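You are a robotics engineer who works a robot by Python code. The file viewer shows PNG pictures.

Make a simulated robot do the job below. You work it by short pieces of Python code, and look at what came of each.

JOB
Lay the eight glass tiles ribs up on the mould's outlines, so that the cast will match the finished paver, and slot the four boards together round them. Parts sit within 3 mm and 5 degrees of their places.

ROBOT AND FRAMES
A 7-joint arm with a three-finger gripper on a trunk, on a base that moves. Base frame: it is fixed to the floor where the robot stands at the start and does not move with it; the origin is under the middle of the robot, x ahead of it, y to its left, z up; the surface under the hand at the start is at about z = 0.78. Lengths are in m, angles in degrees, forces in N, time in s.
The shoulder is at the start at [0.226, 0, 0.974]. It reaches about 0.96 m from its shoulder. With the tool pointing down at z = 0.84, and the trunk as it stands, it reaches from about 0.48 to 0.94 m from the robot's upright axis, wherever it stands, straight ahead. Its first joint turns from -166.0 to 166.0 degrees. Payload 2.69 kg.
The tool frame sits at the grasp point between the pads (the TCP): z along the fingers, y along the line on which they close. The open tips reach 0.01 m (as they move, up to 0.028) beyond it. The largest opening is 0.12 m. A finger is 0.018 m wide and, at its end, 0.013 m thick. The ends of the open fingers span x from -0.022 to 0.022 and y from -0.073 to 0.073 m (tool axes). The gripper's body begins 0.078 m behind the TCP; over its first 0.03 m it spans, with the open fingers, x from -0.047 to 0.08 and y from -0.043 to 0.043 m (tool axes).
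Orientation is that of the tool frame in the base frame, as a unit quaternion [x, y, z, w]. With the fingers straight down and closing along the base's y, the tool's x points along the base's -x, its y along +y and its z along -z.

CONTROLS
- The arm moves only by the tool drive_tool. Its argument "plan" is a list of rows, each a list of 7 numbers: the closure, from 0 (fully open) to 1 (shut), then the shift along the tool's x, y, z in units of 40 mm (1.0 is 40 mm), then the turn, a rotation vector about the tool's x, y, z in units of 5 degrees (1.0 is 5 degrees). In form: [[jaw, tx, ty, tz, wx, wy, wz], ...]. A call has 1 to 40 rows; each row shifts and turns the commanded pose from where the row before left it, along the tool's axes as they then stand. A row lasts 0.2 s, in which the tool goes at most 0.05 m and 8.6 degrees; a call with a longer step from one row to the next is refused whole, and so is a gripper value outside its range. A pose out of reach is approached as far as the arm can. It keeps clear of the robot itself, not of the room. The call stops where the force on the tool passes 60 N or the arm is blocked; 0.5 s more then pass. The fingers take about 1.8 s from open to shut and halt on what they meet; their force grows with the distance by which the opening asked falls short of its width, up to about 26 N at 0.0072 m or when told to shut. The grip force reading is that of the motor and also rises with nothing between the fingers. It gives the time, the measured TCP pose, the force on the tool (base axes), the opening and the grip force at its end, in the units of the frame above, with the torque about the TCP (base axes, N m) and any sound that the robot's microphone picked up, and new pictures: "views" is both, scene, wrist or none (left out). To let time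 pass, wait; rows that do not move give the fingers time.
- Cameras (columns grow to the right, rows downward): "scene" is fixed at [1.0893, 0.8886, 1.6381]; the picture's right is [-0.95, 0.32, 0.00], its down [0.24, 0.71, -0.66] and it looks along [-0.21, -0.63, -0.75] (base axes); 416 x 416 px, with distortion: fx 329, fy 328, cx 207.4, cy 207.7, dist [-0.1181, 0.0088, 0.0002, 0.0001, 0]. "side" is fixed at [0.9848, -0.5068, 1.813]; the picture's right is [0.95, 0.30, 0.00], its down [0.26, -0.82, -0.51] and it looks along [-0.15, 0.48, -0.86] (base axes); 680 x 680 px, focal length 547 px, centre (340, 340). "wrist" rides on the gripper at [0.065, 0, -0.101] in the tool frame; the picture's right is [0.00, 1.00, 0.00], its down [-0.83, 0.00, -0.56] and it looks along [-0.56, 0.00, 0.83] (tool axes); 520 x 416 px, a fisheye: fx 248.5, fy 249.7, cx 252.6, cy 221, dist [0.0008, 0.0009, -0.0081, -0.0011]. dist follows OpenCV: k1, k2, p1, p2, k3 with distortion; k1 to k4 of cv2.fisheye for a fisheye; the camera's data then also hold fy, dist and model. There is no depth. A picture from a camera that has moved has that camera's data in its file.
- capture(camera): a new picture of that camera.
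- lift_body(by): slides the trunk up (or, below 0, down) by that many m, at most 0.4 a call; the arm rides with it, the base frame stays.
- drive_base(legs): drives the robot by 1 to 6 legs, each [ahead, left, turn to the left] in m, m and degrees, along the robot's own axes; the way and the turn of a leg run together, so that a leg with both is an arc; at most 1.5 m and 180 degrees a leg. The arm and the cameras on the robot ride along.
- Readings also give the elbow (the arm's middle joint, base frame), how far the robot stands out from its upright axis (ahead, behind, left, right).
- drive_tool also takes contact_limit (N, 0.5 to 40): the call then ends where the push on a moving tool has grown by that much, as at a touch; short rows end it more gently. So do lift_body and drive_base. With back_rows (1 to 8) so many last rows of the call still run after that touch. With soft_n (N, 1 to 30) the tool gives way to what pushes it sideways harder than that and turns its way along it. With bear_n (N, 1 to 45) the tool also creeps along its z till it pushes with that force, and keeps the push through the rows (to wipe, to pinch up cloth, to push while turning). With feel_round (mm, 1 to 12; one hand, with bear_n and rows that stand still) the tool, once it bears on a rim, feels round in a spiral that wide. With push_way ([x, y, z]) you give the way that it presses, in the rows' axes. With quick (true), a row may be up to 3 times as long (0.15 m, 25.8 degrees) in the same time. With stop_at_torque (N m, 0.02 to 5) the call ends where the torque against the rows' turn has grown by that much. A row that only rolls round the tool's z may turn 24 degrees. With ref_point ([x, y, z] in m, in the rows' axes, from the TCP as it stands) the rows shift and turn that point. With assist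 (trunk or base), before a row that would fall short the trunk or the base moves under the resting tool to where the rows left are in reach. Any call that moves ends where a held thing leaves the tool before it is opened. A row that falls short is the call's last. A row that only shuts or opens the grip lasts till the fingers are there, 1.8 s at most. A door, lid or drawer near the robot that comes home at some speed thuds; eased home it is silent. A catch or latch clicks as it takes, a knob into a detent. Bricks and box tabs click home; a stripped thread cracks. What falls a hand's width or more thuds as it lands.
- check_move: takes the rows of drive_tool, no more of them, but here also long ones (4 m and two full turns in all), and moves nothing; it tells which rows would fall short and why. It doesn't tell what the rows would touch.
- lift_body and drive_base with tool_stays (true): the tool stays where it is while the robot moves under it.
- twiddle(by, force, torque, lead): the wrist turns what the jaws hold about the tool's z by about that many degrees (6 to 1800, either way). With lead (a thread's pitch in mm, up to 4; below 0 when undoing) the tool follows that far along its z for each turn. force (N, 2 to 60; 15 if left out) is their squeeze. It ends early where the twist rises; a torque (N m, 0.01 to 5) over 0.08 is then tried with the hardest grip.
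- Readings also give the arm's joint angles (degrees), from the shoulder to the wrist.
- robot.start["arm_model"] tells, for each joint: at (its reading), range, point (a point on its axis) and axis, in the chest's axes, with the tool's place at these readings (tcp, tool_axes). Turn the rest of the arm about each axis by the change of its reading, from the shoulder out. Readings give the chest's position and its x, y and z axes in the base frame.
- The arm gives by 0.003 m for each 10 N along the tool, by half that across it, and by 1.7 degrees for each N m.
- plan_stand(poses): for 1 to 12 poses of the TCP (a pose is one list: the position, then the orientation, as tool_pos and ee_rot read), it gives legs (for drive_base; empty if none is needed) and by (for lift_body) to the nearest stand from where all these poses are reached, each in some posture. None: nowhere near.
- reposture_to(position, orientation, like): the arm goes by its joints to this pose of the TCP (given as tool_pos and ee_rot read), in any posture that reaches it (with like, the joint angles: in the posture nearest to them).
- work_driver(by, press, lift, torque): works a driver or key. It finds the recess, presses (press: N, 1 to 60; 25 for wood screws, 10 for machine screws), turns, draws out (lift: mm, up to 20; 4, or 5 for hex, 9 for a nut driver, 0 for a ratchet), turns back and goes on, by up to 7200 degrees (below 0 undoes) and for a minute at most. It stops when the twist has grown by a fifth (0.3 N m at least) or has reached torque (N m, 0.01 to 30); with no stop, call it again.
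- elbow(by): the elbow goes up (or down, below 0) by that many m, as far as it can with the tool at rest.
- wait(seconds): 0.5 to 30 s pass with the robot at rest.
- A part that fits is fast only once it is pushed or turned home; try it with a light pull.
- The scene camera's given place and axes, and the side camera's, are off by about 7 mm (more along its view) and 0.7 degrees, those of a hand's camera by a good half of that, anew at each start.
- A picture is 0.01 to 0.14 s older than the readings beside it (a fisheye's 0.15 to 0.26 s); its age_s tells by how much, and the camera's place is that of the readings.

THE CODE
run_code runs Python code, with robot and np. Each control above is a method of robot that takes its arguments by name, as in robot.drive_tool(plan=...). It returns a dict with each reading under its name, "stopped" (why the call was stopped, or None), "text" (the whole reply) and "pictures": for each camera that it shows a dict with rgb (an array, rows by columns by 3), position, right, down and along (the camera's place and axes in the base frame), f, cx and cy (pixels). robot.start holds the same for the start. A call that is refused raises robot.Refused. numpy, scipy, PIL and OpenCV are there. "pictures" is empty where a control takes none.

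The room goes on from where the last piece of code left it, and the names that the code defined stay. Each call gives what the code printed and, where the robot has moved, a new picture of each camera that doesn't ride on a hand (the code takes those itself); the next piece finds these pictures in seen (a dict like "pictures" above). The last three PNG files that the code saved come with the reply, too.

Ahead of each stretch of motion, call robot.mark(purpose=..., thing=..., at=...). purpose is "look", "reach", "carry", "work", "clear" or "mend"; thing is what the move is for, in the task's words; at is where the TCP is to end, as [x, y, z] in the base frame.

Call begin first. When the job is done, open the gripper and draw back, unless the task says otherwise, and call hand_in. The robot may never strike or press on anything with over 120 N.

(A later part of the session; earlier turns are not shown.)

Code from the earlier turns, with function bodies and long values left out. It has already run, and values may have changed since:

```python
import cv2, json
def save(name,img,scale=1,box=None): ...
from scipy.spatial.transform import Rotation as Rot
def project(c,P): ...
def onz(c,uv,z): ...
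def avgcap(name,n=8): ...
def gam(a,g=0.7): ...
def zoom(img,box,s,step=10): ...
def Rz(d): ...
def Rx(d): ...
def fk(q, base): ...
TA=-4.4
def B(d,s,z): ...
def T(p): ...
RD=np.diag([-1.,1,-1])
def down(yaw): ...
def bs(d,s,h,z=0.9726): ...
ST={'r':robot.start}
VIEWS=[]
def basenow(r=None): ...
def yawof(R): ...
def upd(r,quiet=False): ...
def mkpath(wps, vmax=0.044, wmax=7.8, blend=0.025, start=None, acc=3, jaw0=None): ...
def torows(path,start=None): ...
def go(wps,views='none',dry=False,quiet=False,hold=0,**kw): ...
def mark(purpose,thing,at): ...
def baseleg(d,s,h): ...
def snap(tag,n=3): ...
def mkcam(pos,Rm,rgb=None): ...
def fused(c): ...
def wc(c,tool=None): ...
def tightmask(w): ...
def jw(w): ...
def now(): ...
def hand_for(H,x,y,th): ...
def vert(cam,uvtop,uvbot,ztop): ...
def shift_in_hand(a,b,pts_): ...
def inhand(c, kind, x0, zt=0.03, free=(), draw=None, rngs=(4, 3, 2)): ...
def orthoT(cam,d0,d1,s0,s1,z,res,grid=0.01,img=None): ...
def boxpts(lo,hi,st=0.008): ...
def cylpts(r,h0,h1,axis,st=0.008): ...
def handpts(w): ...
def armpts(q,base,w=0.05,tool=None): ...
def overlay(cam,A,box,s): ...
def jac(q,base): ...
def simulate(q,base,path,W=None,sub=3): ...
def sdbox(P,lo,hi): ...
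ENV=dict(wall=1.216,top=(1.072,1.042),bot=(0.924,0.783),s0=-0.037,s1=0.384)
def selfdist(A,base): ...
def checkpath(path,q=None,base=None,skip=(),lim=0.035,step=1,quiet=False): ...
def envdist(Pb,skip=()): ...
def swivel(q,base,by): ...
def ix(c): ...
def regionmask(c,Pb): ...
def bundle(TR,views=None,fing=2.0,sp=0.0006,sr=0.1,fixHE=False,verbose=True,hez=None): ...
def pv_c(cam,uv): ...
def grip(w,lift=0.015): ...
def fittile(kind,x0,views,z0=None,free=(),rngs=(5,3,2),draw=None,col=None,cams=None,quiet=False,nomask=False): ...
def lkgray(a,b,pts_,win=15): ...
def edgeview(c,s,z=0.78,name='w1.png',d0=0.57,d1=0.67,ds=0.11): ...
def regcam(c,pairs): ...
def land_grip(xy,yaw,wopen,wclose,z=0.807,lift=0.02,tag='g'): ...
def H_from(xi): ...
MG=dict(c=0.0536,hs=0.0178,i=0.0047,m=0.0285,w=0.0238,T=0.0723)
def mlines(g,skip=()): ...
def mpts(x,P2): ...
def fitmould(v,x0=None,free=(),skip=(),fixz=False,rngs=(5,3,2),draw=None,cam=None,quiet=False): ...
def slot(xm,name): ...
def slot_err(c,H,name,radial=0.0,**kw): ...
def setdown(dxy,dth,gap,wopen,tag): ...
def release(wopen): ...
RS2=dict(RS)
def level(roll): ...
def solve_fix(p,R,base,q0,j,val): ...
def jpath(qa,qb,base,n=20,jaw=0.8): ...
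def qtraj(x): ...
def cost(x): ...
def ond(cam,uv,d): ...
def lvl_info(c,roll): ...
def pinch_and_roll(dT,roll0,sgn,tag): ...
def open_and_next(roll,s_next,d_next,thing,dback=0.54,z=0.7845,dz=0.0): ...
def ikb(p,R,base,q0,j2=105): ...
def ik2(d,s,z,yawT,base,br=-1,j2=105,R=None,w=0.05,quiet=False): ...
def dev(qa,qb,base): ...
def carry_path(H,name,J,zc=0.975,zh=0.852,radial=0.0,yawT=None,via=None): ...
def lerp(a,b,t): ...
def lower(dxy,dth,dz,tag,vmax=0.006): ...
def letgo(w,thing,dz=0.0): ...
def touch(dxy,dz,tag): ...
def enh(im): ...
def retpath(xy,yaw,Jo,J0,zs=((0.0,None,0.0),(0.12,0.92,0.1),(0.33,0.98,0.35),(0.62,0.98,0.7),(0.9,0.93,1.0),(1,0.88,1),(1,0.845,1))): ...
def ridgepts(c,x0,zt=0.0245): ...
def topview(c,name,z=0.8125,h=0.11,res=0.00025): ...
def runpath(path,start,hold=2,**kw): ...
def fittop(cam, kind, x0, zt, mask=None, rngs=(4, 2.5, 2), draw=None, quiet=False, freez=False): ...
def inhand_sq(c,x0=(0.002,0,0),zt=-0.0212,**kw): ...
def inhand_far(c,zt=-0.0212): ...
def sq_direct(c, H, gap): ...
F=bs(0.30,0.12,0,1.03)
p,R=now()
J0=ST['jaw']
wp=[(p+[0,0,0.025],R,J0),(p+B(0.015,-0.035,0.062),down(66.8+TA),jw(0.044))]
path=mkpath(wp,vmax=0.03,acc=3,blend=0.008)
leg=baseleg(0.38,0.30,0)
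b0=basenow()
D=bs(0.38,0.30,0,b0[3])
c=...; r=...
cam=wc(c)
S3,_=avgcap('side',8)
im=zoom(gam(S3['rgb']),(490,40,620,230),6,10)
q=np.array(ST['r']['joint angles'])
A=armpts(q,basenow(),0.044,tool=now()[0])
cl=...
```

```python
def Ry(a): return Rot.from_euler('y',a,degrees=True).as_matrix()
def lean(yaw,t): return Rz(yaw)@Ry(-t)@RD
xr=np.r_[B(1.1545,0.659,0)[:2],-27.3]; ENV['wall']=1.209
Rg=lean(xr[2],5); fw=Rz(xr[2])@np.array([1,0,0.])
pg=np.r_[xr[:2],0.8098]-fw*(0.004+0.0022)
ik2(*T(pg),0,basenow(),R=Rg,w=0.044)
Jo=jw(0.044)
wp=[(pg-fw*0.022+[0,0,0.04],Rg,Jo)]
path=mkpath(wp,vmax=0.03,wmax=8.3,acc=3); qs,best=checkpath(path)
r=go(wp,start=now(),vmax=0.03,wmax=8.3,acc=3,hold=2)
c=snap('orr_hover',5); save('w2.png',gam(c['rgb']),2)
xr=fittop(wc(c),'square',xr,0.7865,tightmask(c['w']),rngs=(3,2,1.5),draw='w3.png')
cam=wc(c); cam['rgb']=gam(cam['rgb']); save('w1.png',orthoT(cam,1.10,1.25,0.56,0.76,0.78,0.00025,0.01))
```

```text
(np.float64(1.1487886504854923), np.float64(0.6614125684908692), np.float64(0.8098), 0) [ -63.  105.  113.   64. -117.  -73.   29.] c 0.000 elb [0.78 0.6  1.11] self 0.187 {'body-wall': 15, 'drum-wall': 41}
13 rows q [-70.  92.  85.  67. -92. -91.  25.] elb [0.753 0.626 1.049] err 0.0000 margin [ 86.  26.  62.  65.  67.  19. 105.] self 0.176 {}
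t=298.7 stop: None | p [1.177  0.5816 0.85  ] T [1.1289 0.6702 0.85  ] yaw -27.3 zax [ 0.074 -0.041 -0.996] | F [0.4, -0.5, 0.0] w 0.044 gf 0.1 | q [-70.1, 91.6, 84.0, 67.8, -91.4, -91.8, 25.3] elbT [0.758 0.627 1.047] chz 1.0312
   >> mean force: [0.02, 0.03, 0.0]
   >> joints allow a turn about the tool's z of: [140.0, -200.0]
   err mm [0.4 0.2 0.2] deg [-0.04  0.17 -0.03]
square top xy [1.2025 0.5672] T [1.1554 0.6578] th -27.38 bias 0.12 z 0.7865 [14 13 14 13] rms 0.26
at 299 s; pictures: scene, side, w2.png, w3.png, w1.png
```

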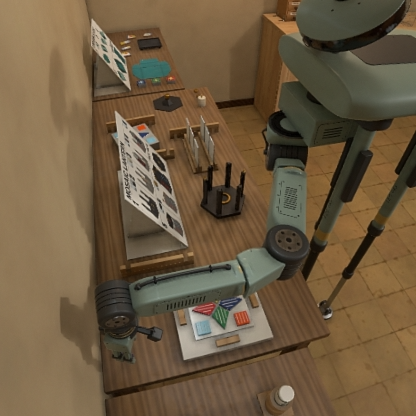

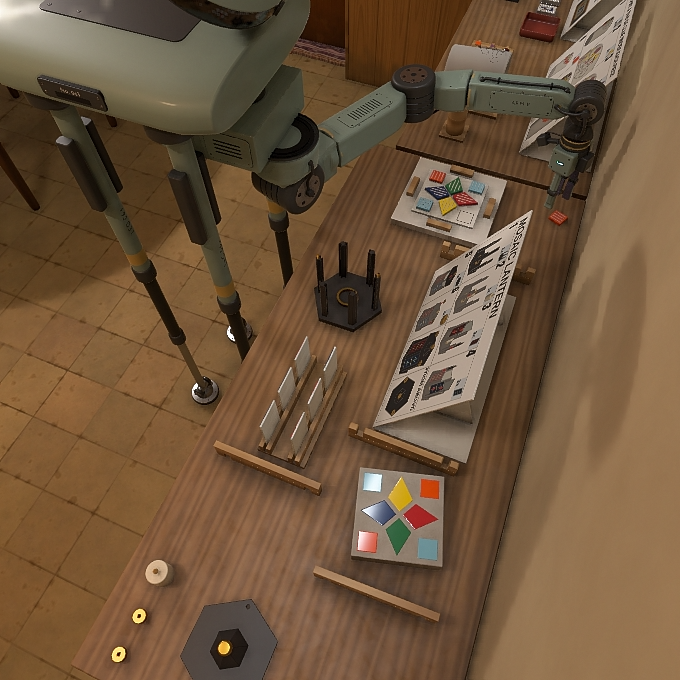

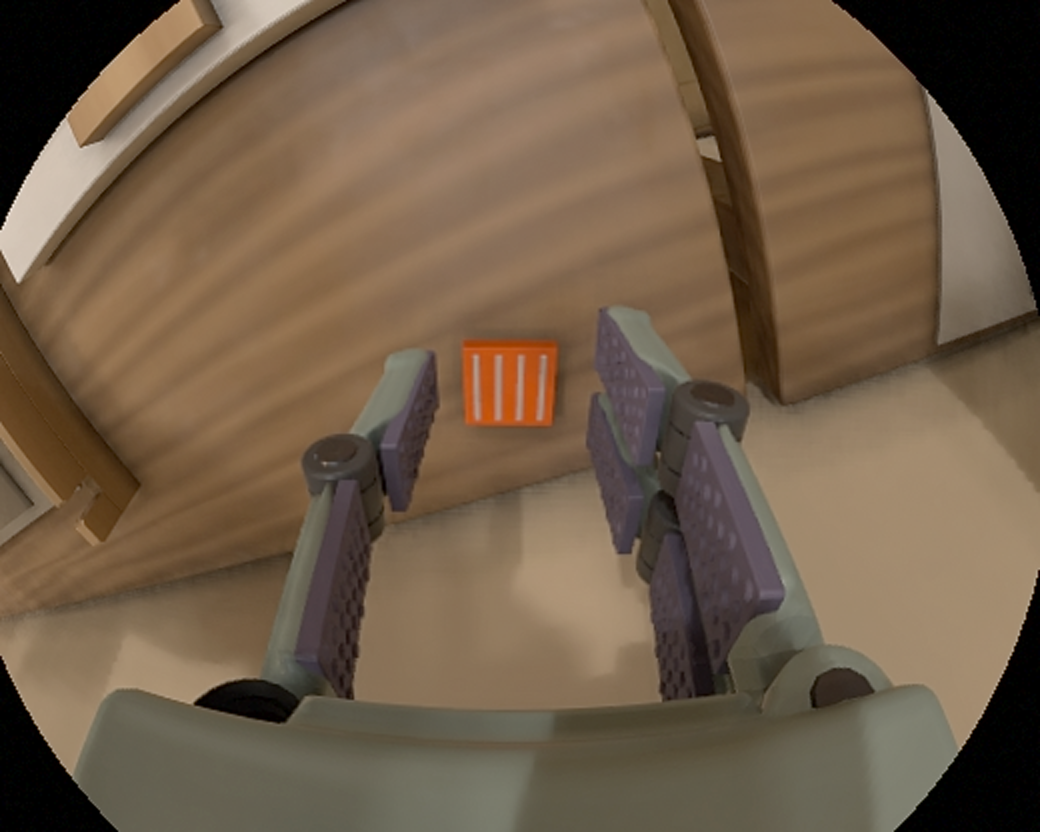

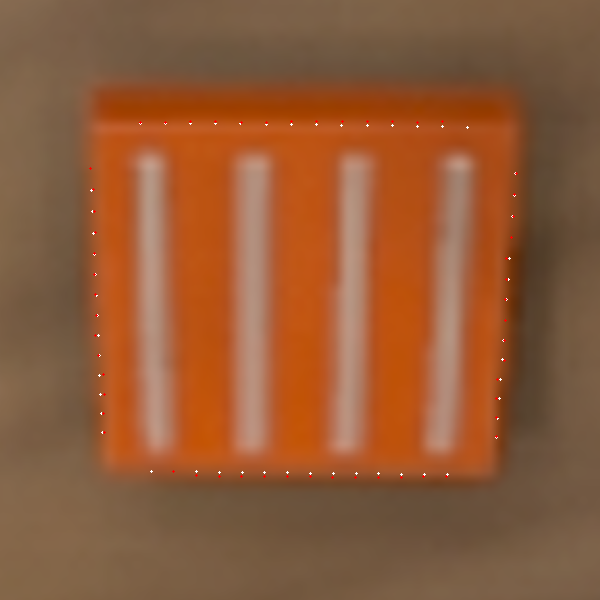

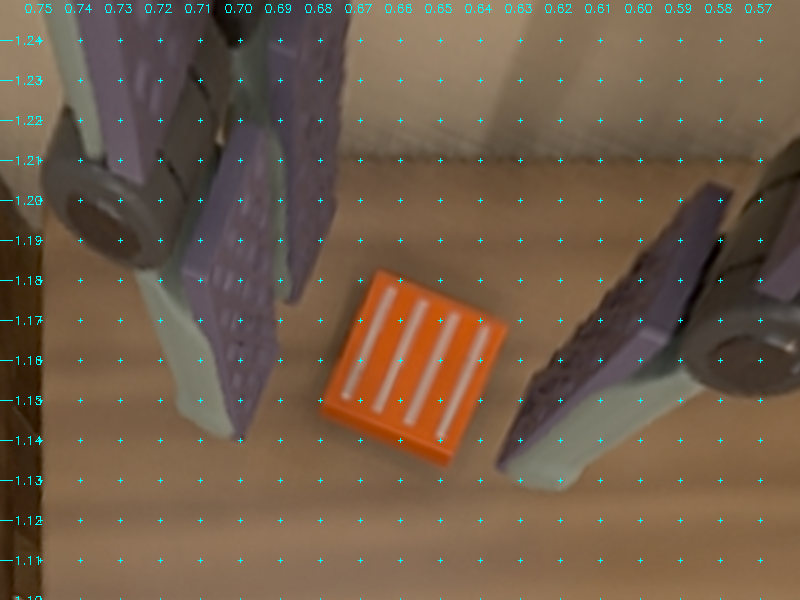

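```python
Rg=lean(xr[2],5); fw=Rz(xr[2])@np.array([1,0,0.]); lf=Rz(xr[2])@np.array([0,1,0.])
pg=np.r_[xr[:2],0.8095]-fw*(0.004+0.0022)-lf*0.0005
r=go([(pg+[0,0,0.018],Rg,Jo),(pg,Rg,Jo)],start=now(),vmax=0.005,acc=2,blend=0.004,hold=2,contact_limit=8)
c=snap('orr_down',4); save('w1.png',zoom(gam(c['rgb']),(190,130,330,250),6))
xr2=fittop(wc(c),'square',xr,0.7865,tightmask(c['w']),rngs=(3,2,1.5)); p,R=fused(c); print('tile rel',Rz(-xr[2])@(np.r_[xr2[:2],0.7865]-p))
```

```text
t=301.7 stop: None | p [1.1977 0.5689 0.8099] T [1.1505 0.6591 0.8099] yaw -27.3 zax [ 0.075 -0.039 -0.996] | F [0.4, -0.6, 1.6] w 0.044 gf 0.1 | q [-66.6, 89.8, 86.9, 64.7, -90.6, -88.3, 25.0] elbT [0.776 0.618 1.029] chz 1.0262
   >> mean force: [0.08, -0.49, 1.88]
   >> joints allow a turn about the tool's z of: [140.0, -190.0]
   err mm [ 0.9 -0.7  0.4] deg [0.07 0.15 0.06]
square top xy [1.2023 0.5662] T [1.1553 0.6567] th -27.30 bias 0.12 z 0.7865 [14 12 14 13] rms 0.22
tile rel [ 0.0054 -0.0003 -0.0236]
at 302 s; pictures: scene, side, w1.png
```

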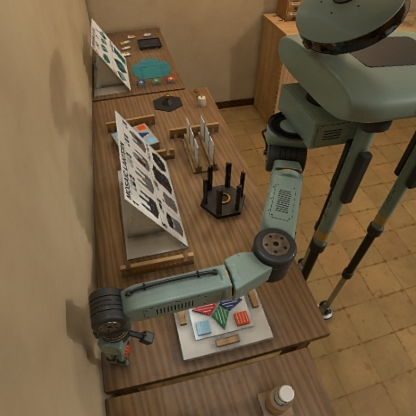

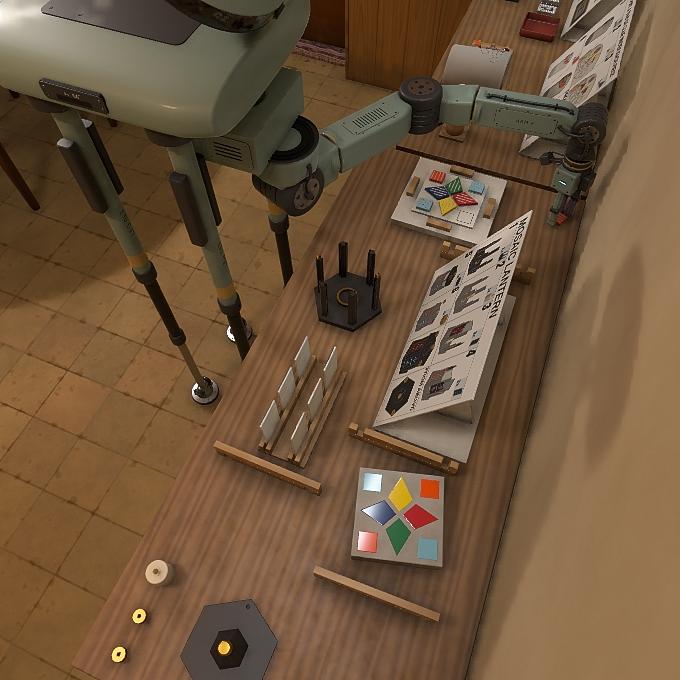

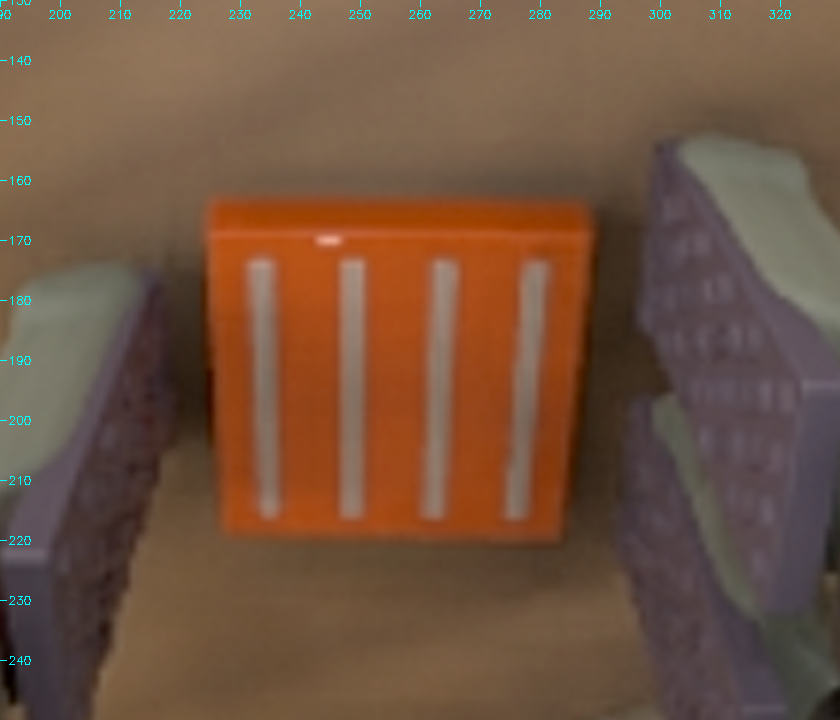

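```python
Jg=jw(0.031); ST['jaw']=Jg; p,R=now()
rows=[[Jg,0,0,0,0,0,0]]*3
for d,bk in zip((0.001,0.0027,0.0053,0.0067,0.0043),(0,0,0.002,0.004,0.004)): rows.append([Jg,*map(float,R.T@(np.array([0,0,d])-B(bk,0,0))/0.04),0,0,0])
r=upd(robot.drive_tool(plan=rows+[[Jg,0,0,0,0,0,0]]))
c=snap('orr_lift',4); save('w1.png',np.hstack([zoom(gam(v['rgb']),(190,130,330,250),4.5) for v in (VIEWS[-2],c)]))
camh=wc(c,(np.zeros(3),lean(0,5))); xi=fittop(camh,'square',[0.0054,0.0006,0.5],-0.0236,None,rngs=(2.5,2,1.5),draw='w2.png',freez=True)
```

```text
t=304.1 stop: None | p [1.1871 0.569  0.828 ] T [1.1399 0.6584 0.828 ] yaw -27.2 zax [ 0.075 -0.045 -0.996] | F [-0.5, -0.1, -0.1] w 0.0342 gf 9.9 | q [-68.5, 90.8, 85.4, 67.5, -91.3, -90.2, 24.1] elbT [0.765 0.624 1.037] chz 1.0262
   >> joints allow a turn about the tool's z of: [140.0, -200.0]
square top xy [0.0057 0.0003] T [0.0057 0.0007] th 0.23 bias -0.34 z -0.0231 [14 14 14 14] rms 0.48
at 304 s; pictures: scene, side, w1.png, w2.png
```

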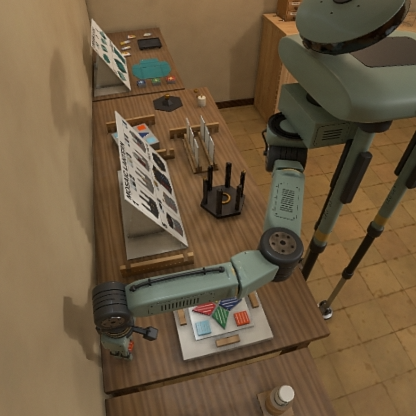

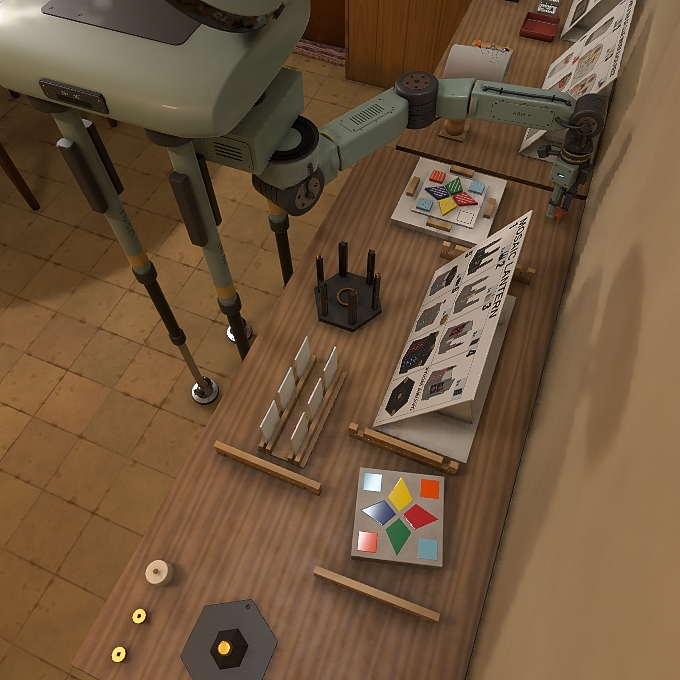

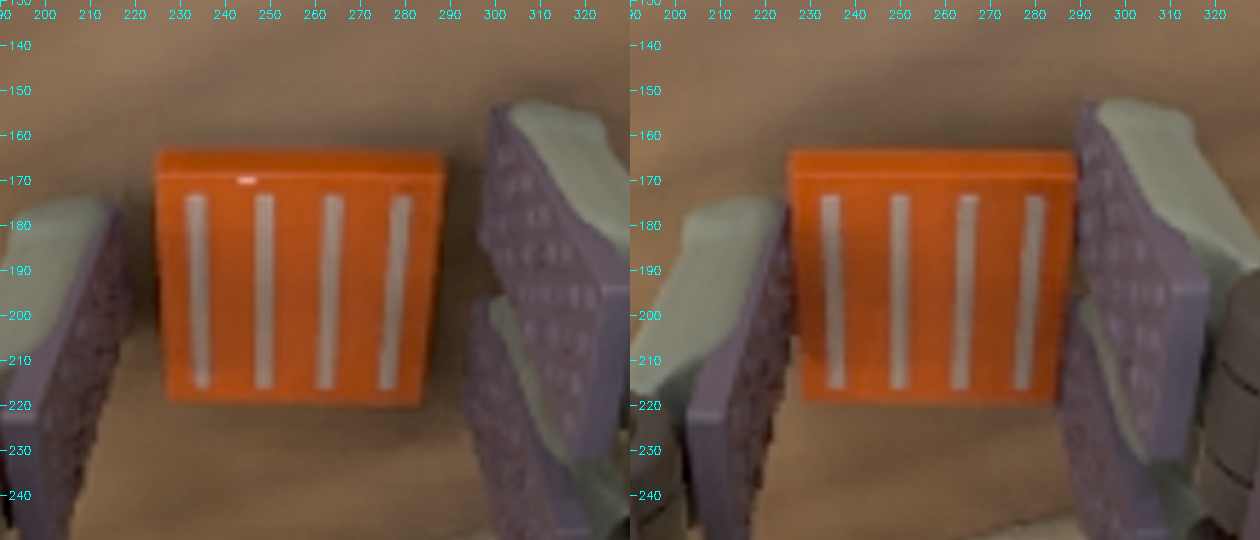

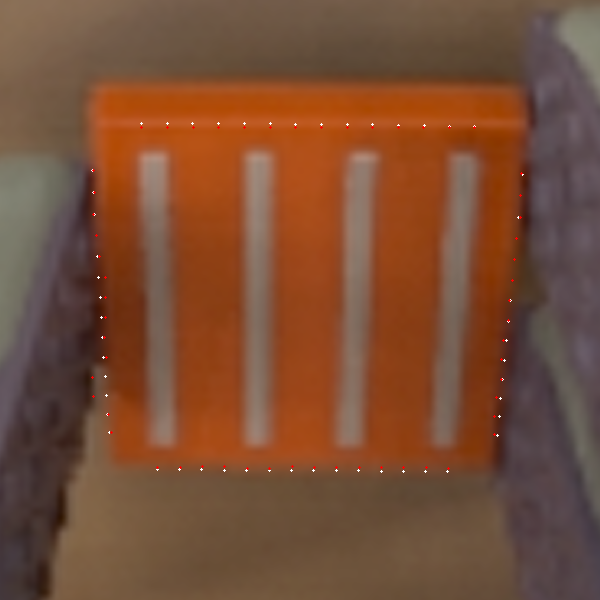

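```python
HW=H_from([0.0054,0.0005,0.3]); HS=H_from([0.0032,0.0005,0.3]); J=ST['jaw']
sl,xy,yaw,a,b,y0=carry_path(HW,'s3',J,yawT=-90); print(a,b,y0,yaw)
wp=[(B(*lerp(a,b,t)[:2],z),lean(lerp(y0,yaw,u),5),J) for t,z,u in ((0.15,0.865,0.1),(0.55,0.885,0.6),(0.96,0.873,1.0),(1,0.853,1))]
path=mkpath(wp,vmax=0.034,acc=4,blend=0.015); qs,best=checkpath(path); print(robot.check_move(plan=torows(path)[:40])['text'])
if min([v[0] for k,v in best.items() if k!=('fing','mould')]+[1])>0.019:
    mark('carry','orange square tile',[*xy,0.836])
    r=go(wp,start=now(),vmax=0.034,acc=4,blend=0.015,hold=2)
    c=snap('orr_mhover'); save('w1.png',gam(c['rgb']),2)
    dxy,dth,xm=slot_err(c,HS,'s3',draw='w2.png')
```

```text
[1.14   0.6578 0.8288] [0.9402 0.5578 0.    ] -27.248172857084732 -94.94999999999997
13 rows q [-96.  89.  80. 115. -98. -98.  71.] elb [0.594 0.662 1.023] err 0.0000 margin [ 68.  31.  62.  32.  65.  16. 101.] self 0.150 {'body-wall': (29, 0), 'fing-mould': (17, 12)}
every row is in reach
t=307.2 stop: None | p [0.98   0.4835 0.8521] T [0.94   0.5573 0.8521] yaw -95.0 zax [-0.005 -0.083 -0.997] | F [-1.0, 0.0, -0.8] w 0.0342 gf 9.7 | q [-96.3, 89.2, 79.4, 115.8, -98.4, -98.1, 70.4] elbT [0.593 0.663 1.025] chz 1.0214
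   >> mean force: [-0.11, -0.06, -0.04]
   >> joints allow a turn about the tool's z of: [100.0, -240.0]
   err mm [-0.2 -0.5 -0.9] deg [ 0.21 -0.15 -0.07]
mould T [0.8876 0.6031 0.8061] th -4.46 tilt [-0.03  0.11] n 24 rms 0.18 {}
to go mm [ 0.3  -1.65] deg 0.29 gap mm 18.2
at 307 s; pictures: scene, side, w1.png, w2.png
```

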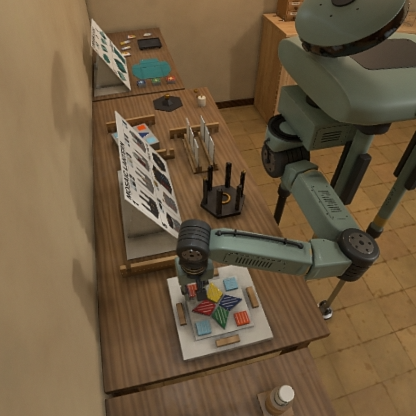

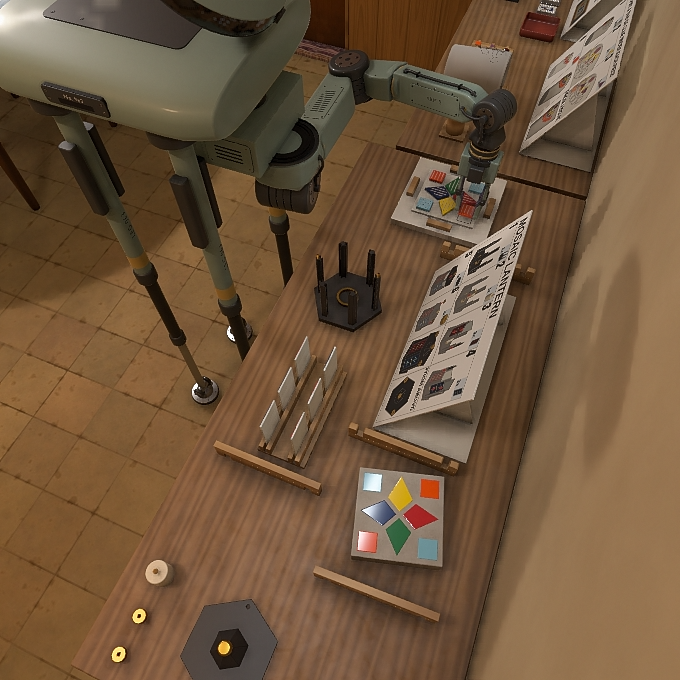

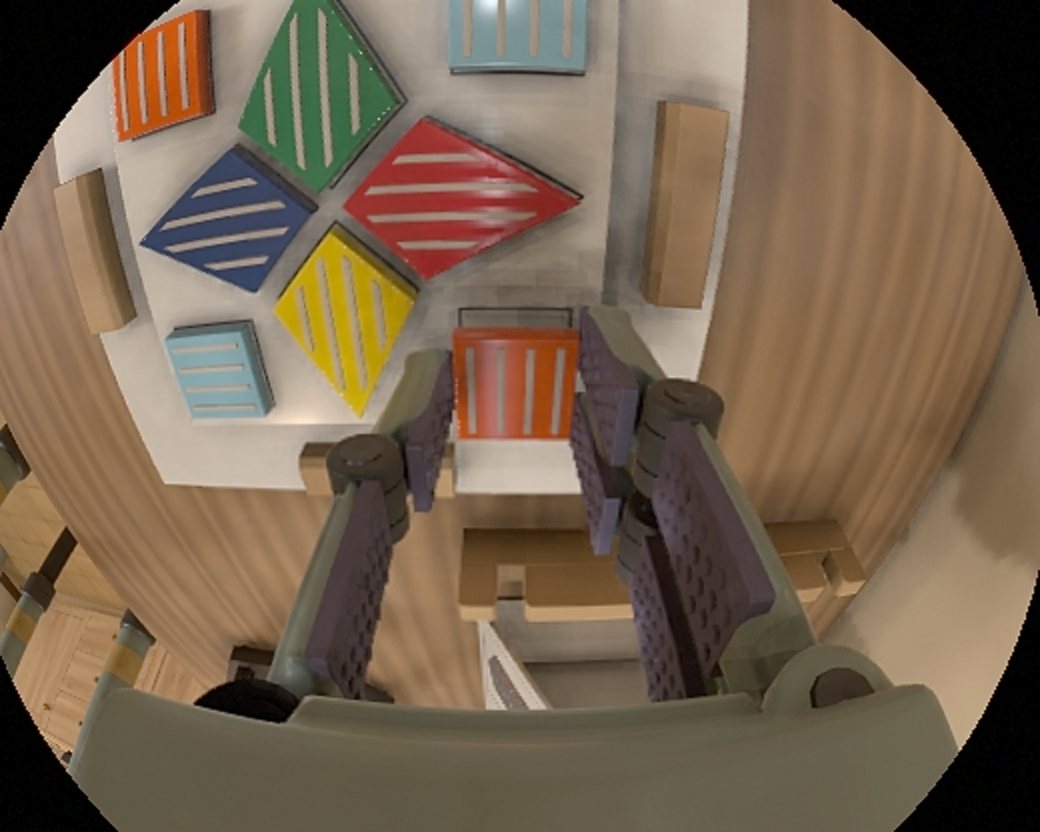

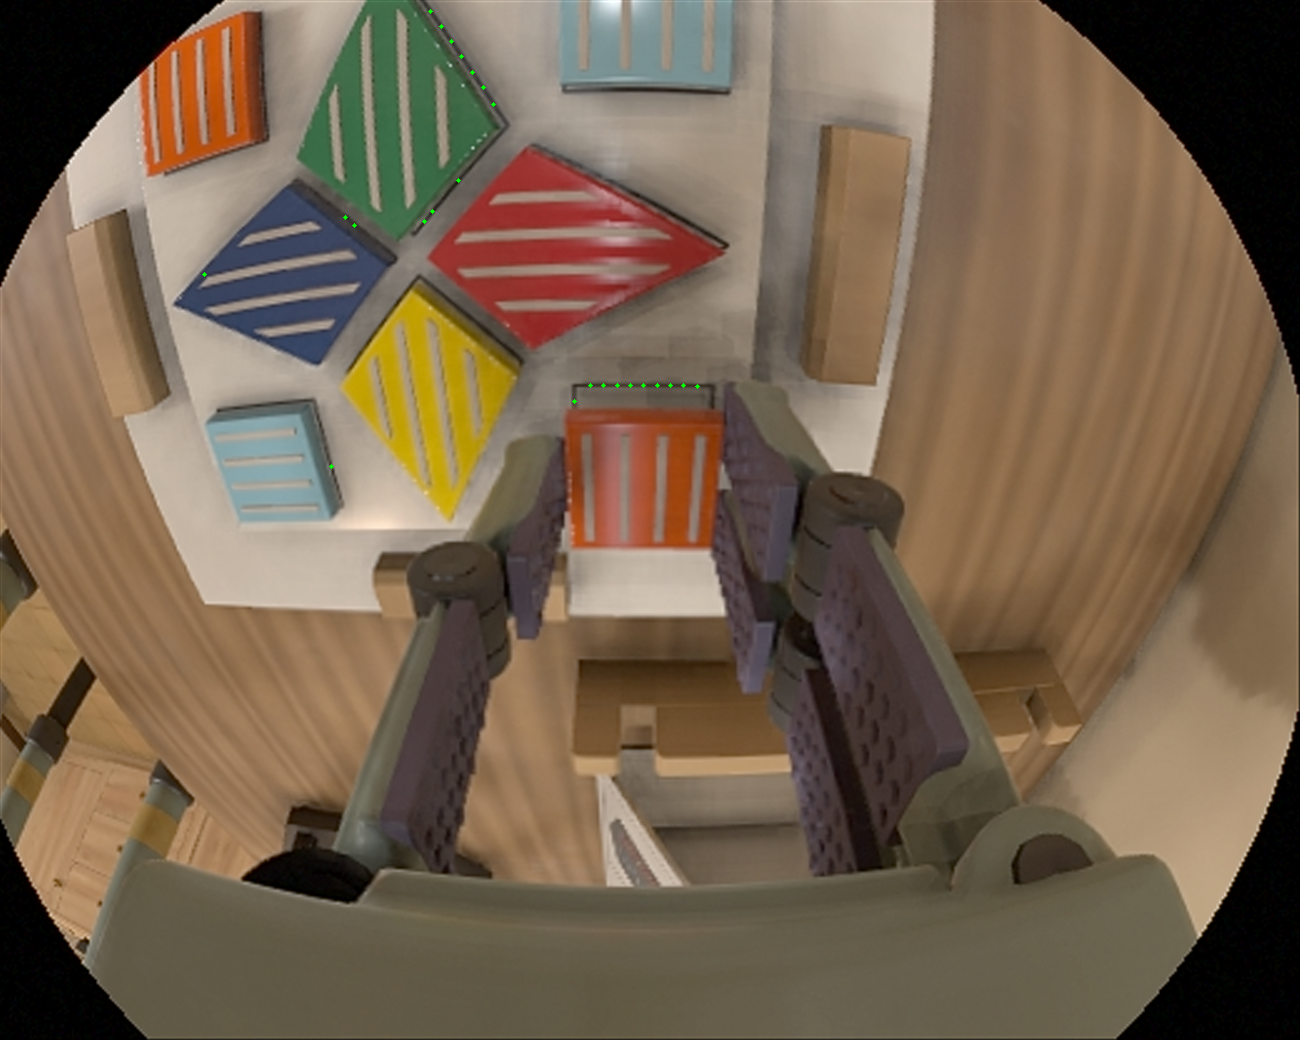

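```python
def sq_direct2(c,H,zplane,R0):
    y=c['rgb'].astype(float).mean(2); cam=wc(c,(np.zeros(3),R0))
    pr=y[140:166,240:272].mean(1); rid=np.minimum(pr[:-4],pr[4:])-pr[2:-2]; j=np.argmax(rid)+2; w=np.clip(min(pr[j-2],pr[j+2])-pr[j-2:j+3],0,None); row=140+(w*np.arange(j-2,j+3)).sum()/w.sum()
    r0=int(round(row))+2; pc=y[r0:r0+2,205:305].mean(0); rid=np.minimum(pc[:-4],pc[4:])-pc[2:-2]; cols=[]
    for lo,hi in ((5,35),(65,83)):
        j=lo+np.argmax(rid[lo:hi])+2; w=np.clip(min(pc[j-2],pc[j+2])-pc[j-2:j+3],0,None); cols.append((205+(w*np.arange(j-2,j+3)).sum()/max(w.sum(),1e-6),rid[j-2]))
    P=onz(cam,np.array([[cols[0][0],r0+0.5],[cols[1][0],r0+0.5],[256,row]]),zplane)
    hs=MG['hs']; ex=P[2,0]+hs-H['off'][0]; eyl=P[0,1]+hs-H['off'][1]; eyr=P[1,1]-hs-H['off'][1]
    print('row %.1f cols'%row,np.round(cols,1).tolist(),'hand-frame to go mm: x %.2f y(left) %.2f y(right) %.2f'%(ex*1e3,eyl*1e3,eyr*1e3)); return ex,eyl,eyr
p,R=now(); yw=yawof(R); e=sq_direct2(c,HW,0.806-p[2],Rz(-yw)@R)
dv=Rz(yw)@np.array([e[0],(e[1]+e[2])/2,0]); print(T(dv)*1000, p[2]-0.836)
if np.linalg.norm(dv[:2]-dxy)<0.0015:
    dv=(dv+np.r_[dxy,0])/2; dz=p[2]-0.836-0.003; J=ST['jaw']
    r=go([(p+dv+[0,0,-dz*0.6],R,J),(p+dv+[0,0,-dz],R,J)],start=(p,R),vmax=0.006,acc=2,blend=0,hold=2)
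    c=snap('orr_low'); p,R=now(); e=sq_direct2(c,HW,0.806-p[2],Rz(-yawof(R))@R); print(p[2]-0.836); save('w1.png',zoom(gam(c['rgb']),(170,110,350,270),5))
```

```text
row 153.9 cols [[229.5, 29.5], [284.8, 26.8]] hand-frame to go mm: x 1.49 y(left) 0.33 y(right) 0.09
[ 0.1939 -1.4946  0.    ] 0.016318850483334257
t=308.5 stop: None | p [0.98   0.4833 0.8376] T [0.94   0.5571 0.8376] yaw -95.0 zax [-0.004 -0.082 -0.997] | F [0.3, -0.4, 0.3] w 0.0342 gf 10.1 | q [-96.4, 88.0, 80.9, 116.3, -96.7, -97.3, 70.3] elbT [0.592 0.663 1.013] chz 1.0214
   >> mean force: [0.43, 0.19, -0.45]
   >> joints allow a turn about the tool's z of: [100.0, -240.0]
   err mm [ 0.8  1.  -1.4] deg [ 0.08 -0.03  0.01]
row 162.4 cols [[225.7, 3.0], [282.9, 2.3]] hand-frame to go mm: x 0.63 y(left) -0.57 y(right) -2.67
0.0020520864417020723
at 309 s; pictures: scene, side, w1.png
```

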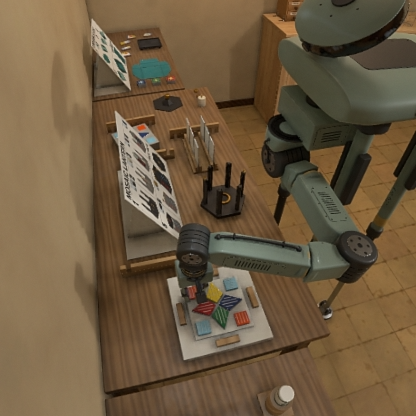

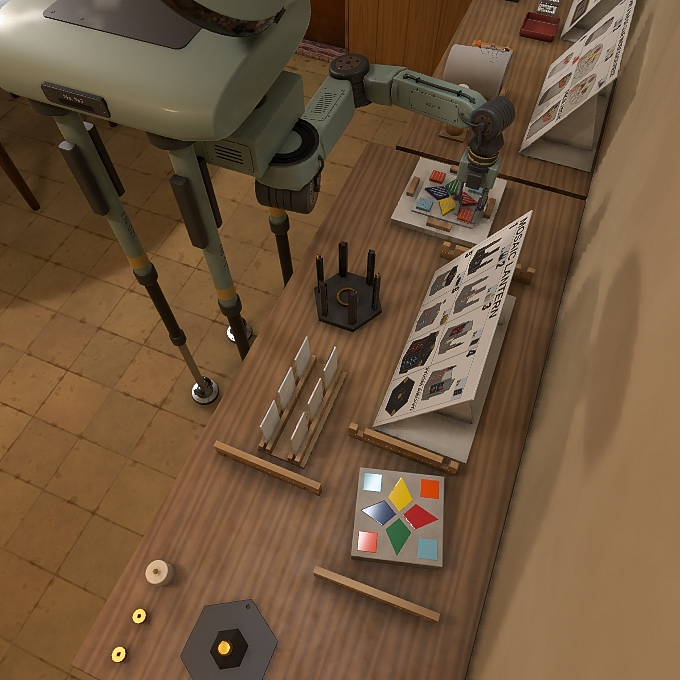

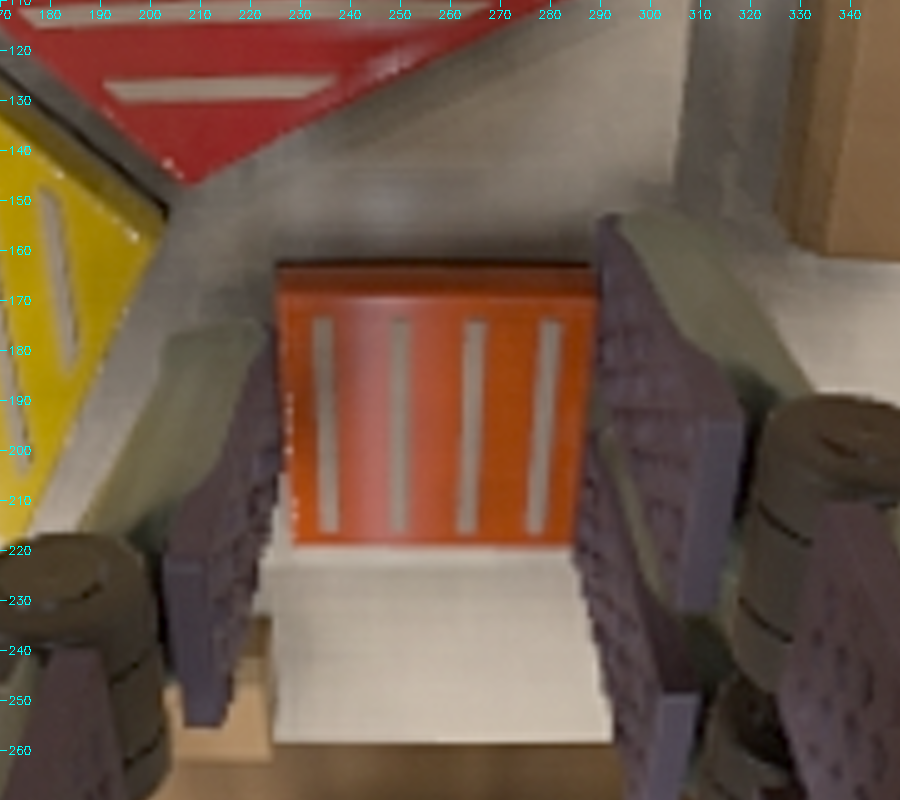

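```python
dv=Rz(yawof(R))@np.array([0.0006,-0.0002,0])
c=touch(dv[:2],0.002,'orr_set'); save('w1.png',zoom(gam(c['rgb']),(170,110,350,270),5))
```

```text
t=309.2 stop: None | p [0.9806 0.4825 0.8357] T [0.9407 0.5563 0.8357] yaw -95.0 zax [-0.005 -0.083 -0.997] | F [0.5, -0.4, 0.1] w 0.0342 gf 9.7 | q [-96.4, 87.9, 81.0, 116.3, -96.5, -97.2, 70.4] elbT [0.593 0.662 1.015] chz 1.0214
   >> mean force: [0.08, -0.3, 0.11]
   >> joints allow a turn about the tool's z of: [100.0, -240.0]
   err mm [ 0.5 -0.3 -0.4] deg [-0.01  0.08 -0.03]
at 309 s; pictures: scene, side, w1.png
```

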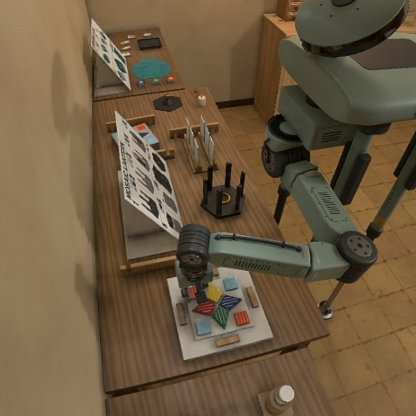

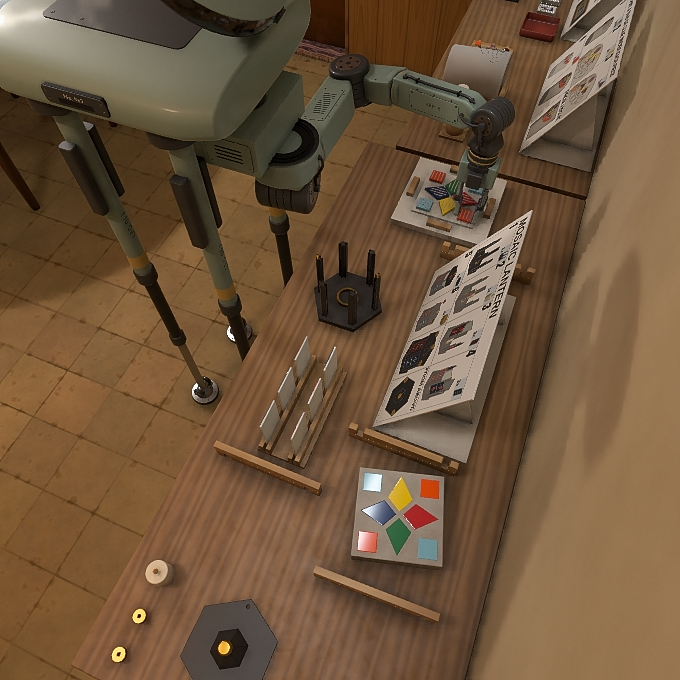

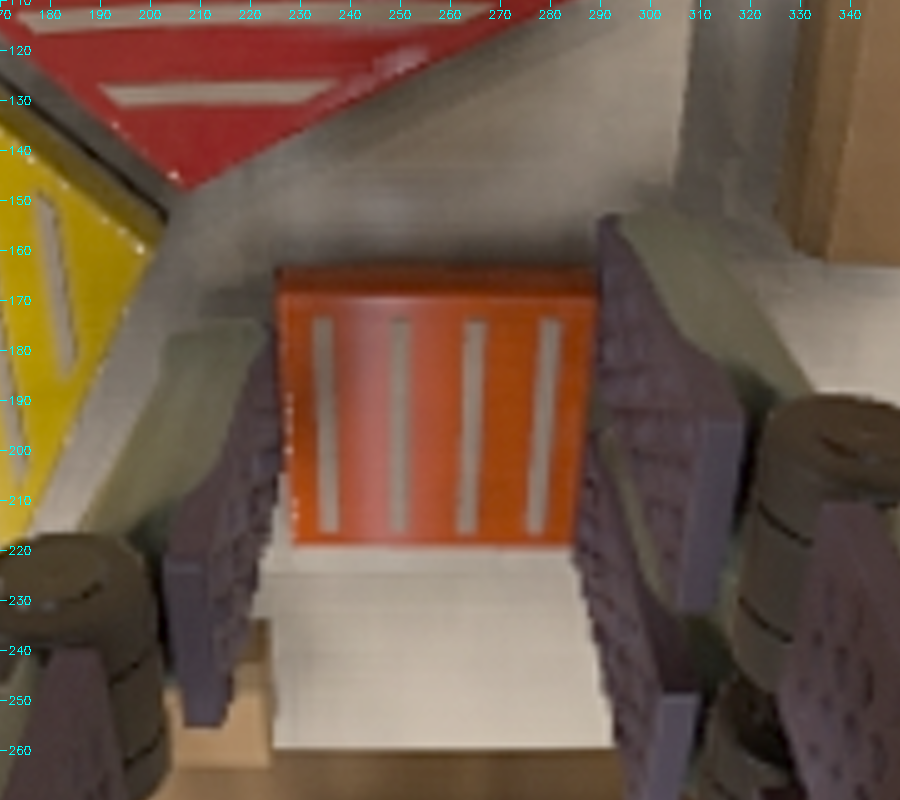

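```python
r=letgo(0.039,'orange square tile',0.0007); print(r['gripper_width'],r.get('mean force'))
c=snap('orr_released',6); save('w1.png',zoom(gam(c['rgb']),(170,110,350,270),5))
def V(t): return [v for v in VIEWS if v['tag']==t][-1]
print([v['tag'] for v in VIEWS])
```

```text
0.0388 [0.1, 0.32, 2.53]
['start', 'afterbase', 'green_hi', 'green_lo', 'green_touch', 'green_closed', 'green_edge_hover', 'green2_lo', 'green2_touch', 'green2_closed', 'green2_lift', 'green_edge_hover', 'green_edge_hover2', 'green_set', 'after_green', 'at_P', 'or_s_hi', 'or_s_lo', 'or_s_down', 'or_s_lift', 'or_s_edge_hover', 'or_s_set', 'or_s_rel', 'lb_s_hi', 'lb_s_down', 'lb_s_lift', 'lb_s_edge_hover', 'lb_s_rel', 'red_lo', 'red_down', 'red_lift', 'red_hover', 'red_low', 'red_set', 'red_set2', 'yel_lo', 'yel_down', 'yel_lift', 'yel_edge_hover', 'yel_set', 'level0', 'green_face_near', 'green kite_pinched', 'green kite_rolled', 'green_flipped_set', 'near', 'orange square_pinched', 'orange square_rolled', 'orange_flipped_set', 'near', 'pale blue square_pinched', 'pale blue square_rolled', 'lb_flipped_set', 'near', 'yellow kite_pinched', 'yellow kite_pinched', 'yellow kite_rolled', 'yel_flipped_set', 'green2_far', 'green2_hover', 'green3_down', 'green3_lift', 'green_hover', 'green_low', 'green_set', 'green_released', 'blue_hover', 'blue_down', 'blue_lift', 'blue_mhover', 'blue_low', 'blue_set', 'blue_set', 'blue_released', 'yel2_hover', 'yel2_down', 'yel2_down2', 'yel2_closed', 'yel2_lift', 'yel_mhover', 'yel_low', 'yel_set2', 'yel_released', 'lbr_hover', 'lbr_down', 'lbr_lift', 'lbr_mhover', 'lbr_low', 'lbr_set', 'lbr_released', 'lbs_hover', 'lbs_down', 'lbs_lift', 'lbs_mhover', 'lbs_low', 'lbs_low2', 'lbs_set', 'lbs_released', 'ors_hover', 'ors_down', 'ors_lift', 'ors_mhover', 'ors_low', 'ors_set',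 'ors_set2', 'ors_released', 'orr_far', 'orr_hover', 'orr_down', 'orr_lift', 'orr_mhover', 'orr_low', 'orr_set', 'orr_released']
at 310 s; pictures: scene, side, w1.png
```

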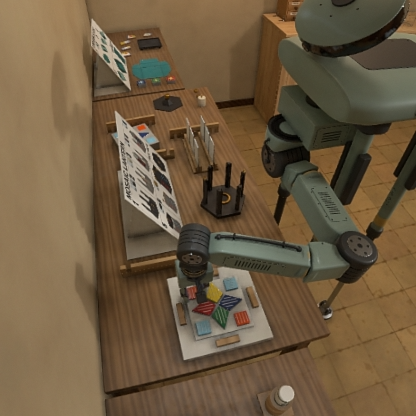

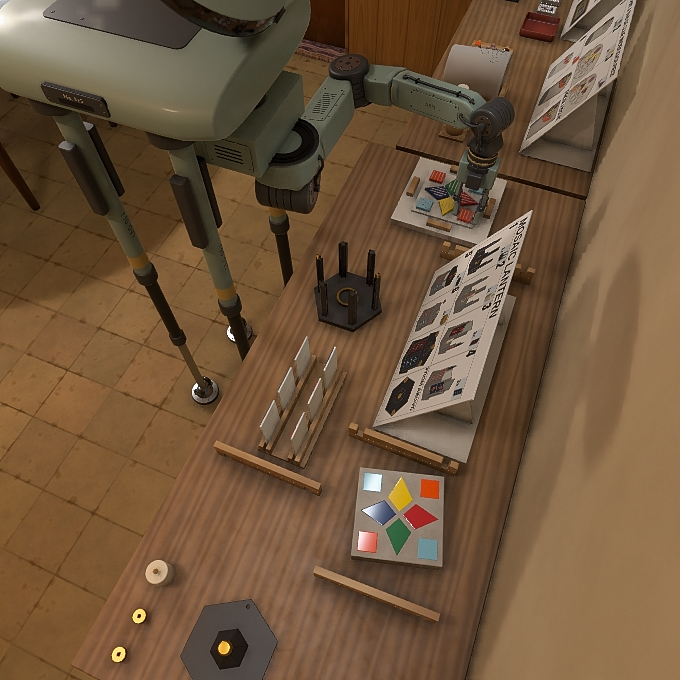

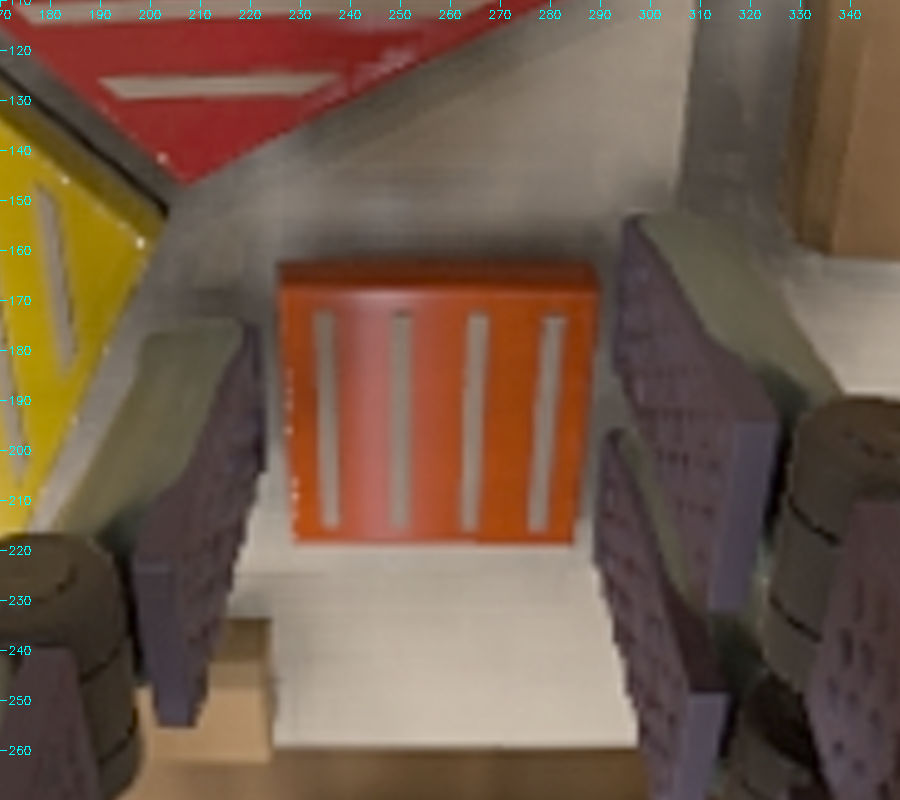

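```python
MC={}
def incam(v,xm):
    cam=wc(v); Rm=Rz(xm[2])@Rx(xm[4])@Ry(xm[5]); o=np.array([xm[0],xm[1],xm[3]])
    return mkcam(Rm.T@(cam['position']-o),np.array([cam['right'],cam['down'],cam['along']])@Rm,v['rgb'])
for t in ('red_hover','green_hover','green_set','blue_mhover','yel_mhover','lbr_mhover','lbs_mhover','lbs_low2','ors_mhover'):
    xm,_=fitmould(V(t),quiet=True); MC[t]=incam(V(t),xm); print(t,MC[t]['position'].round(4))
save('w1.png',np.hstack([zoom(gam(V('green_hover')['rgb']),(80,110,150,215),8),zoom(gam(V('lbr_mhover')['rgb']),(295,55,365,160),8)]))
save('w2.png',zoom(gam(V('green_hover')['rgb']),(255,45,385,165),8))
save('w3.png',np.hstack([zoom(gam(V('lbs_mhover')['rgb']),(50,195,120,280),8),zoom(gam(V('lbr_mhover')['rgb']),(20,85,90,170),8)]))
```

```text
red_hover [0.0875 0.0386 0.1457]
green_hover [-0.0381  0.0914  0.1433]
green_set [-0.0378  0.0909  0.1293]
blue_mhover [-0.0922 -0.0403  0.1439]
yel_mhover [ 0.0427 -0.1051  0.1445]
lbr_mhover [-0.0161  0.0508  0.1439]
lbs_mhover [-0.0526 -0.1133  0.1427]
lbs_low2 [-0.0495 -0.1139  0.1338]
ors_mhover [-0.0539 -0.0089  0.1401]
at 310 s; pictures: w1.png, w2.png, w3.png
```

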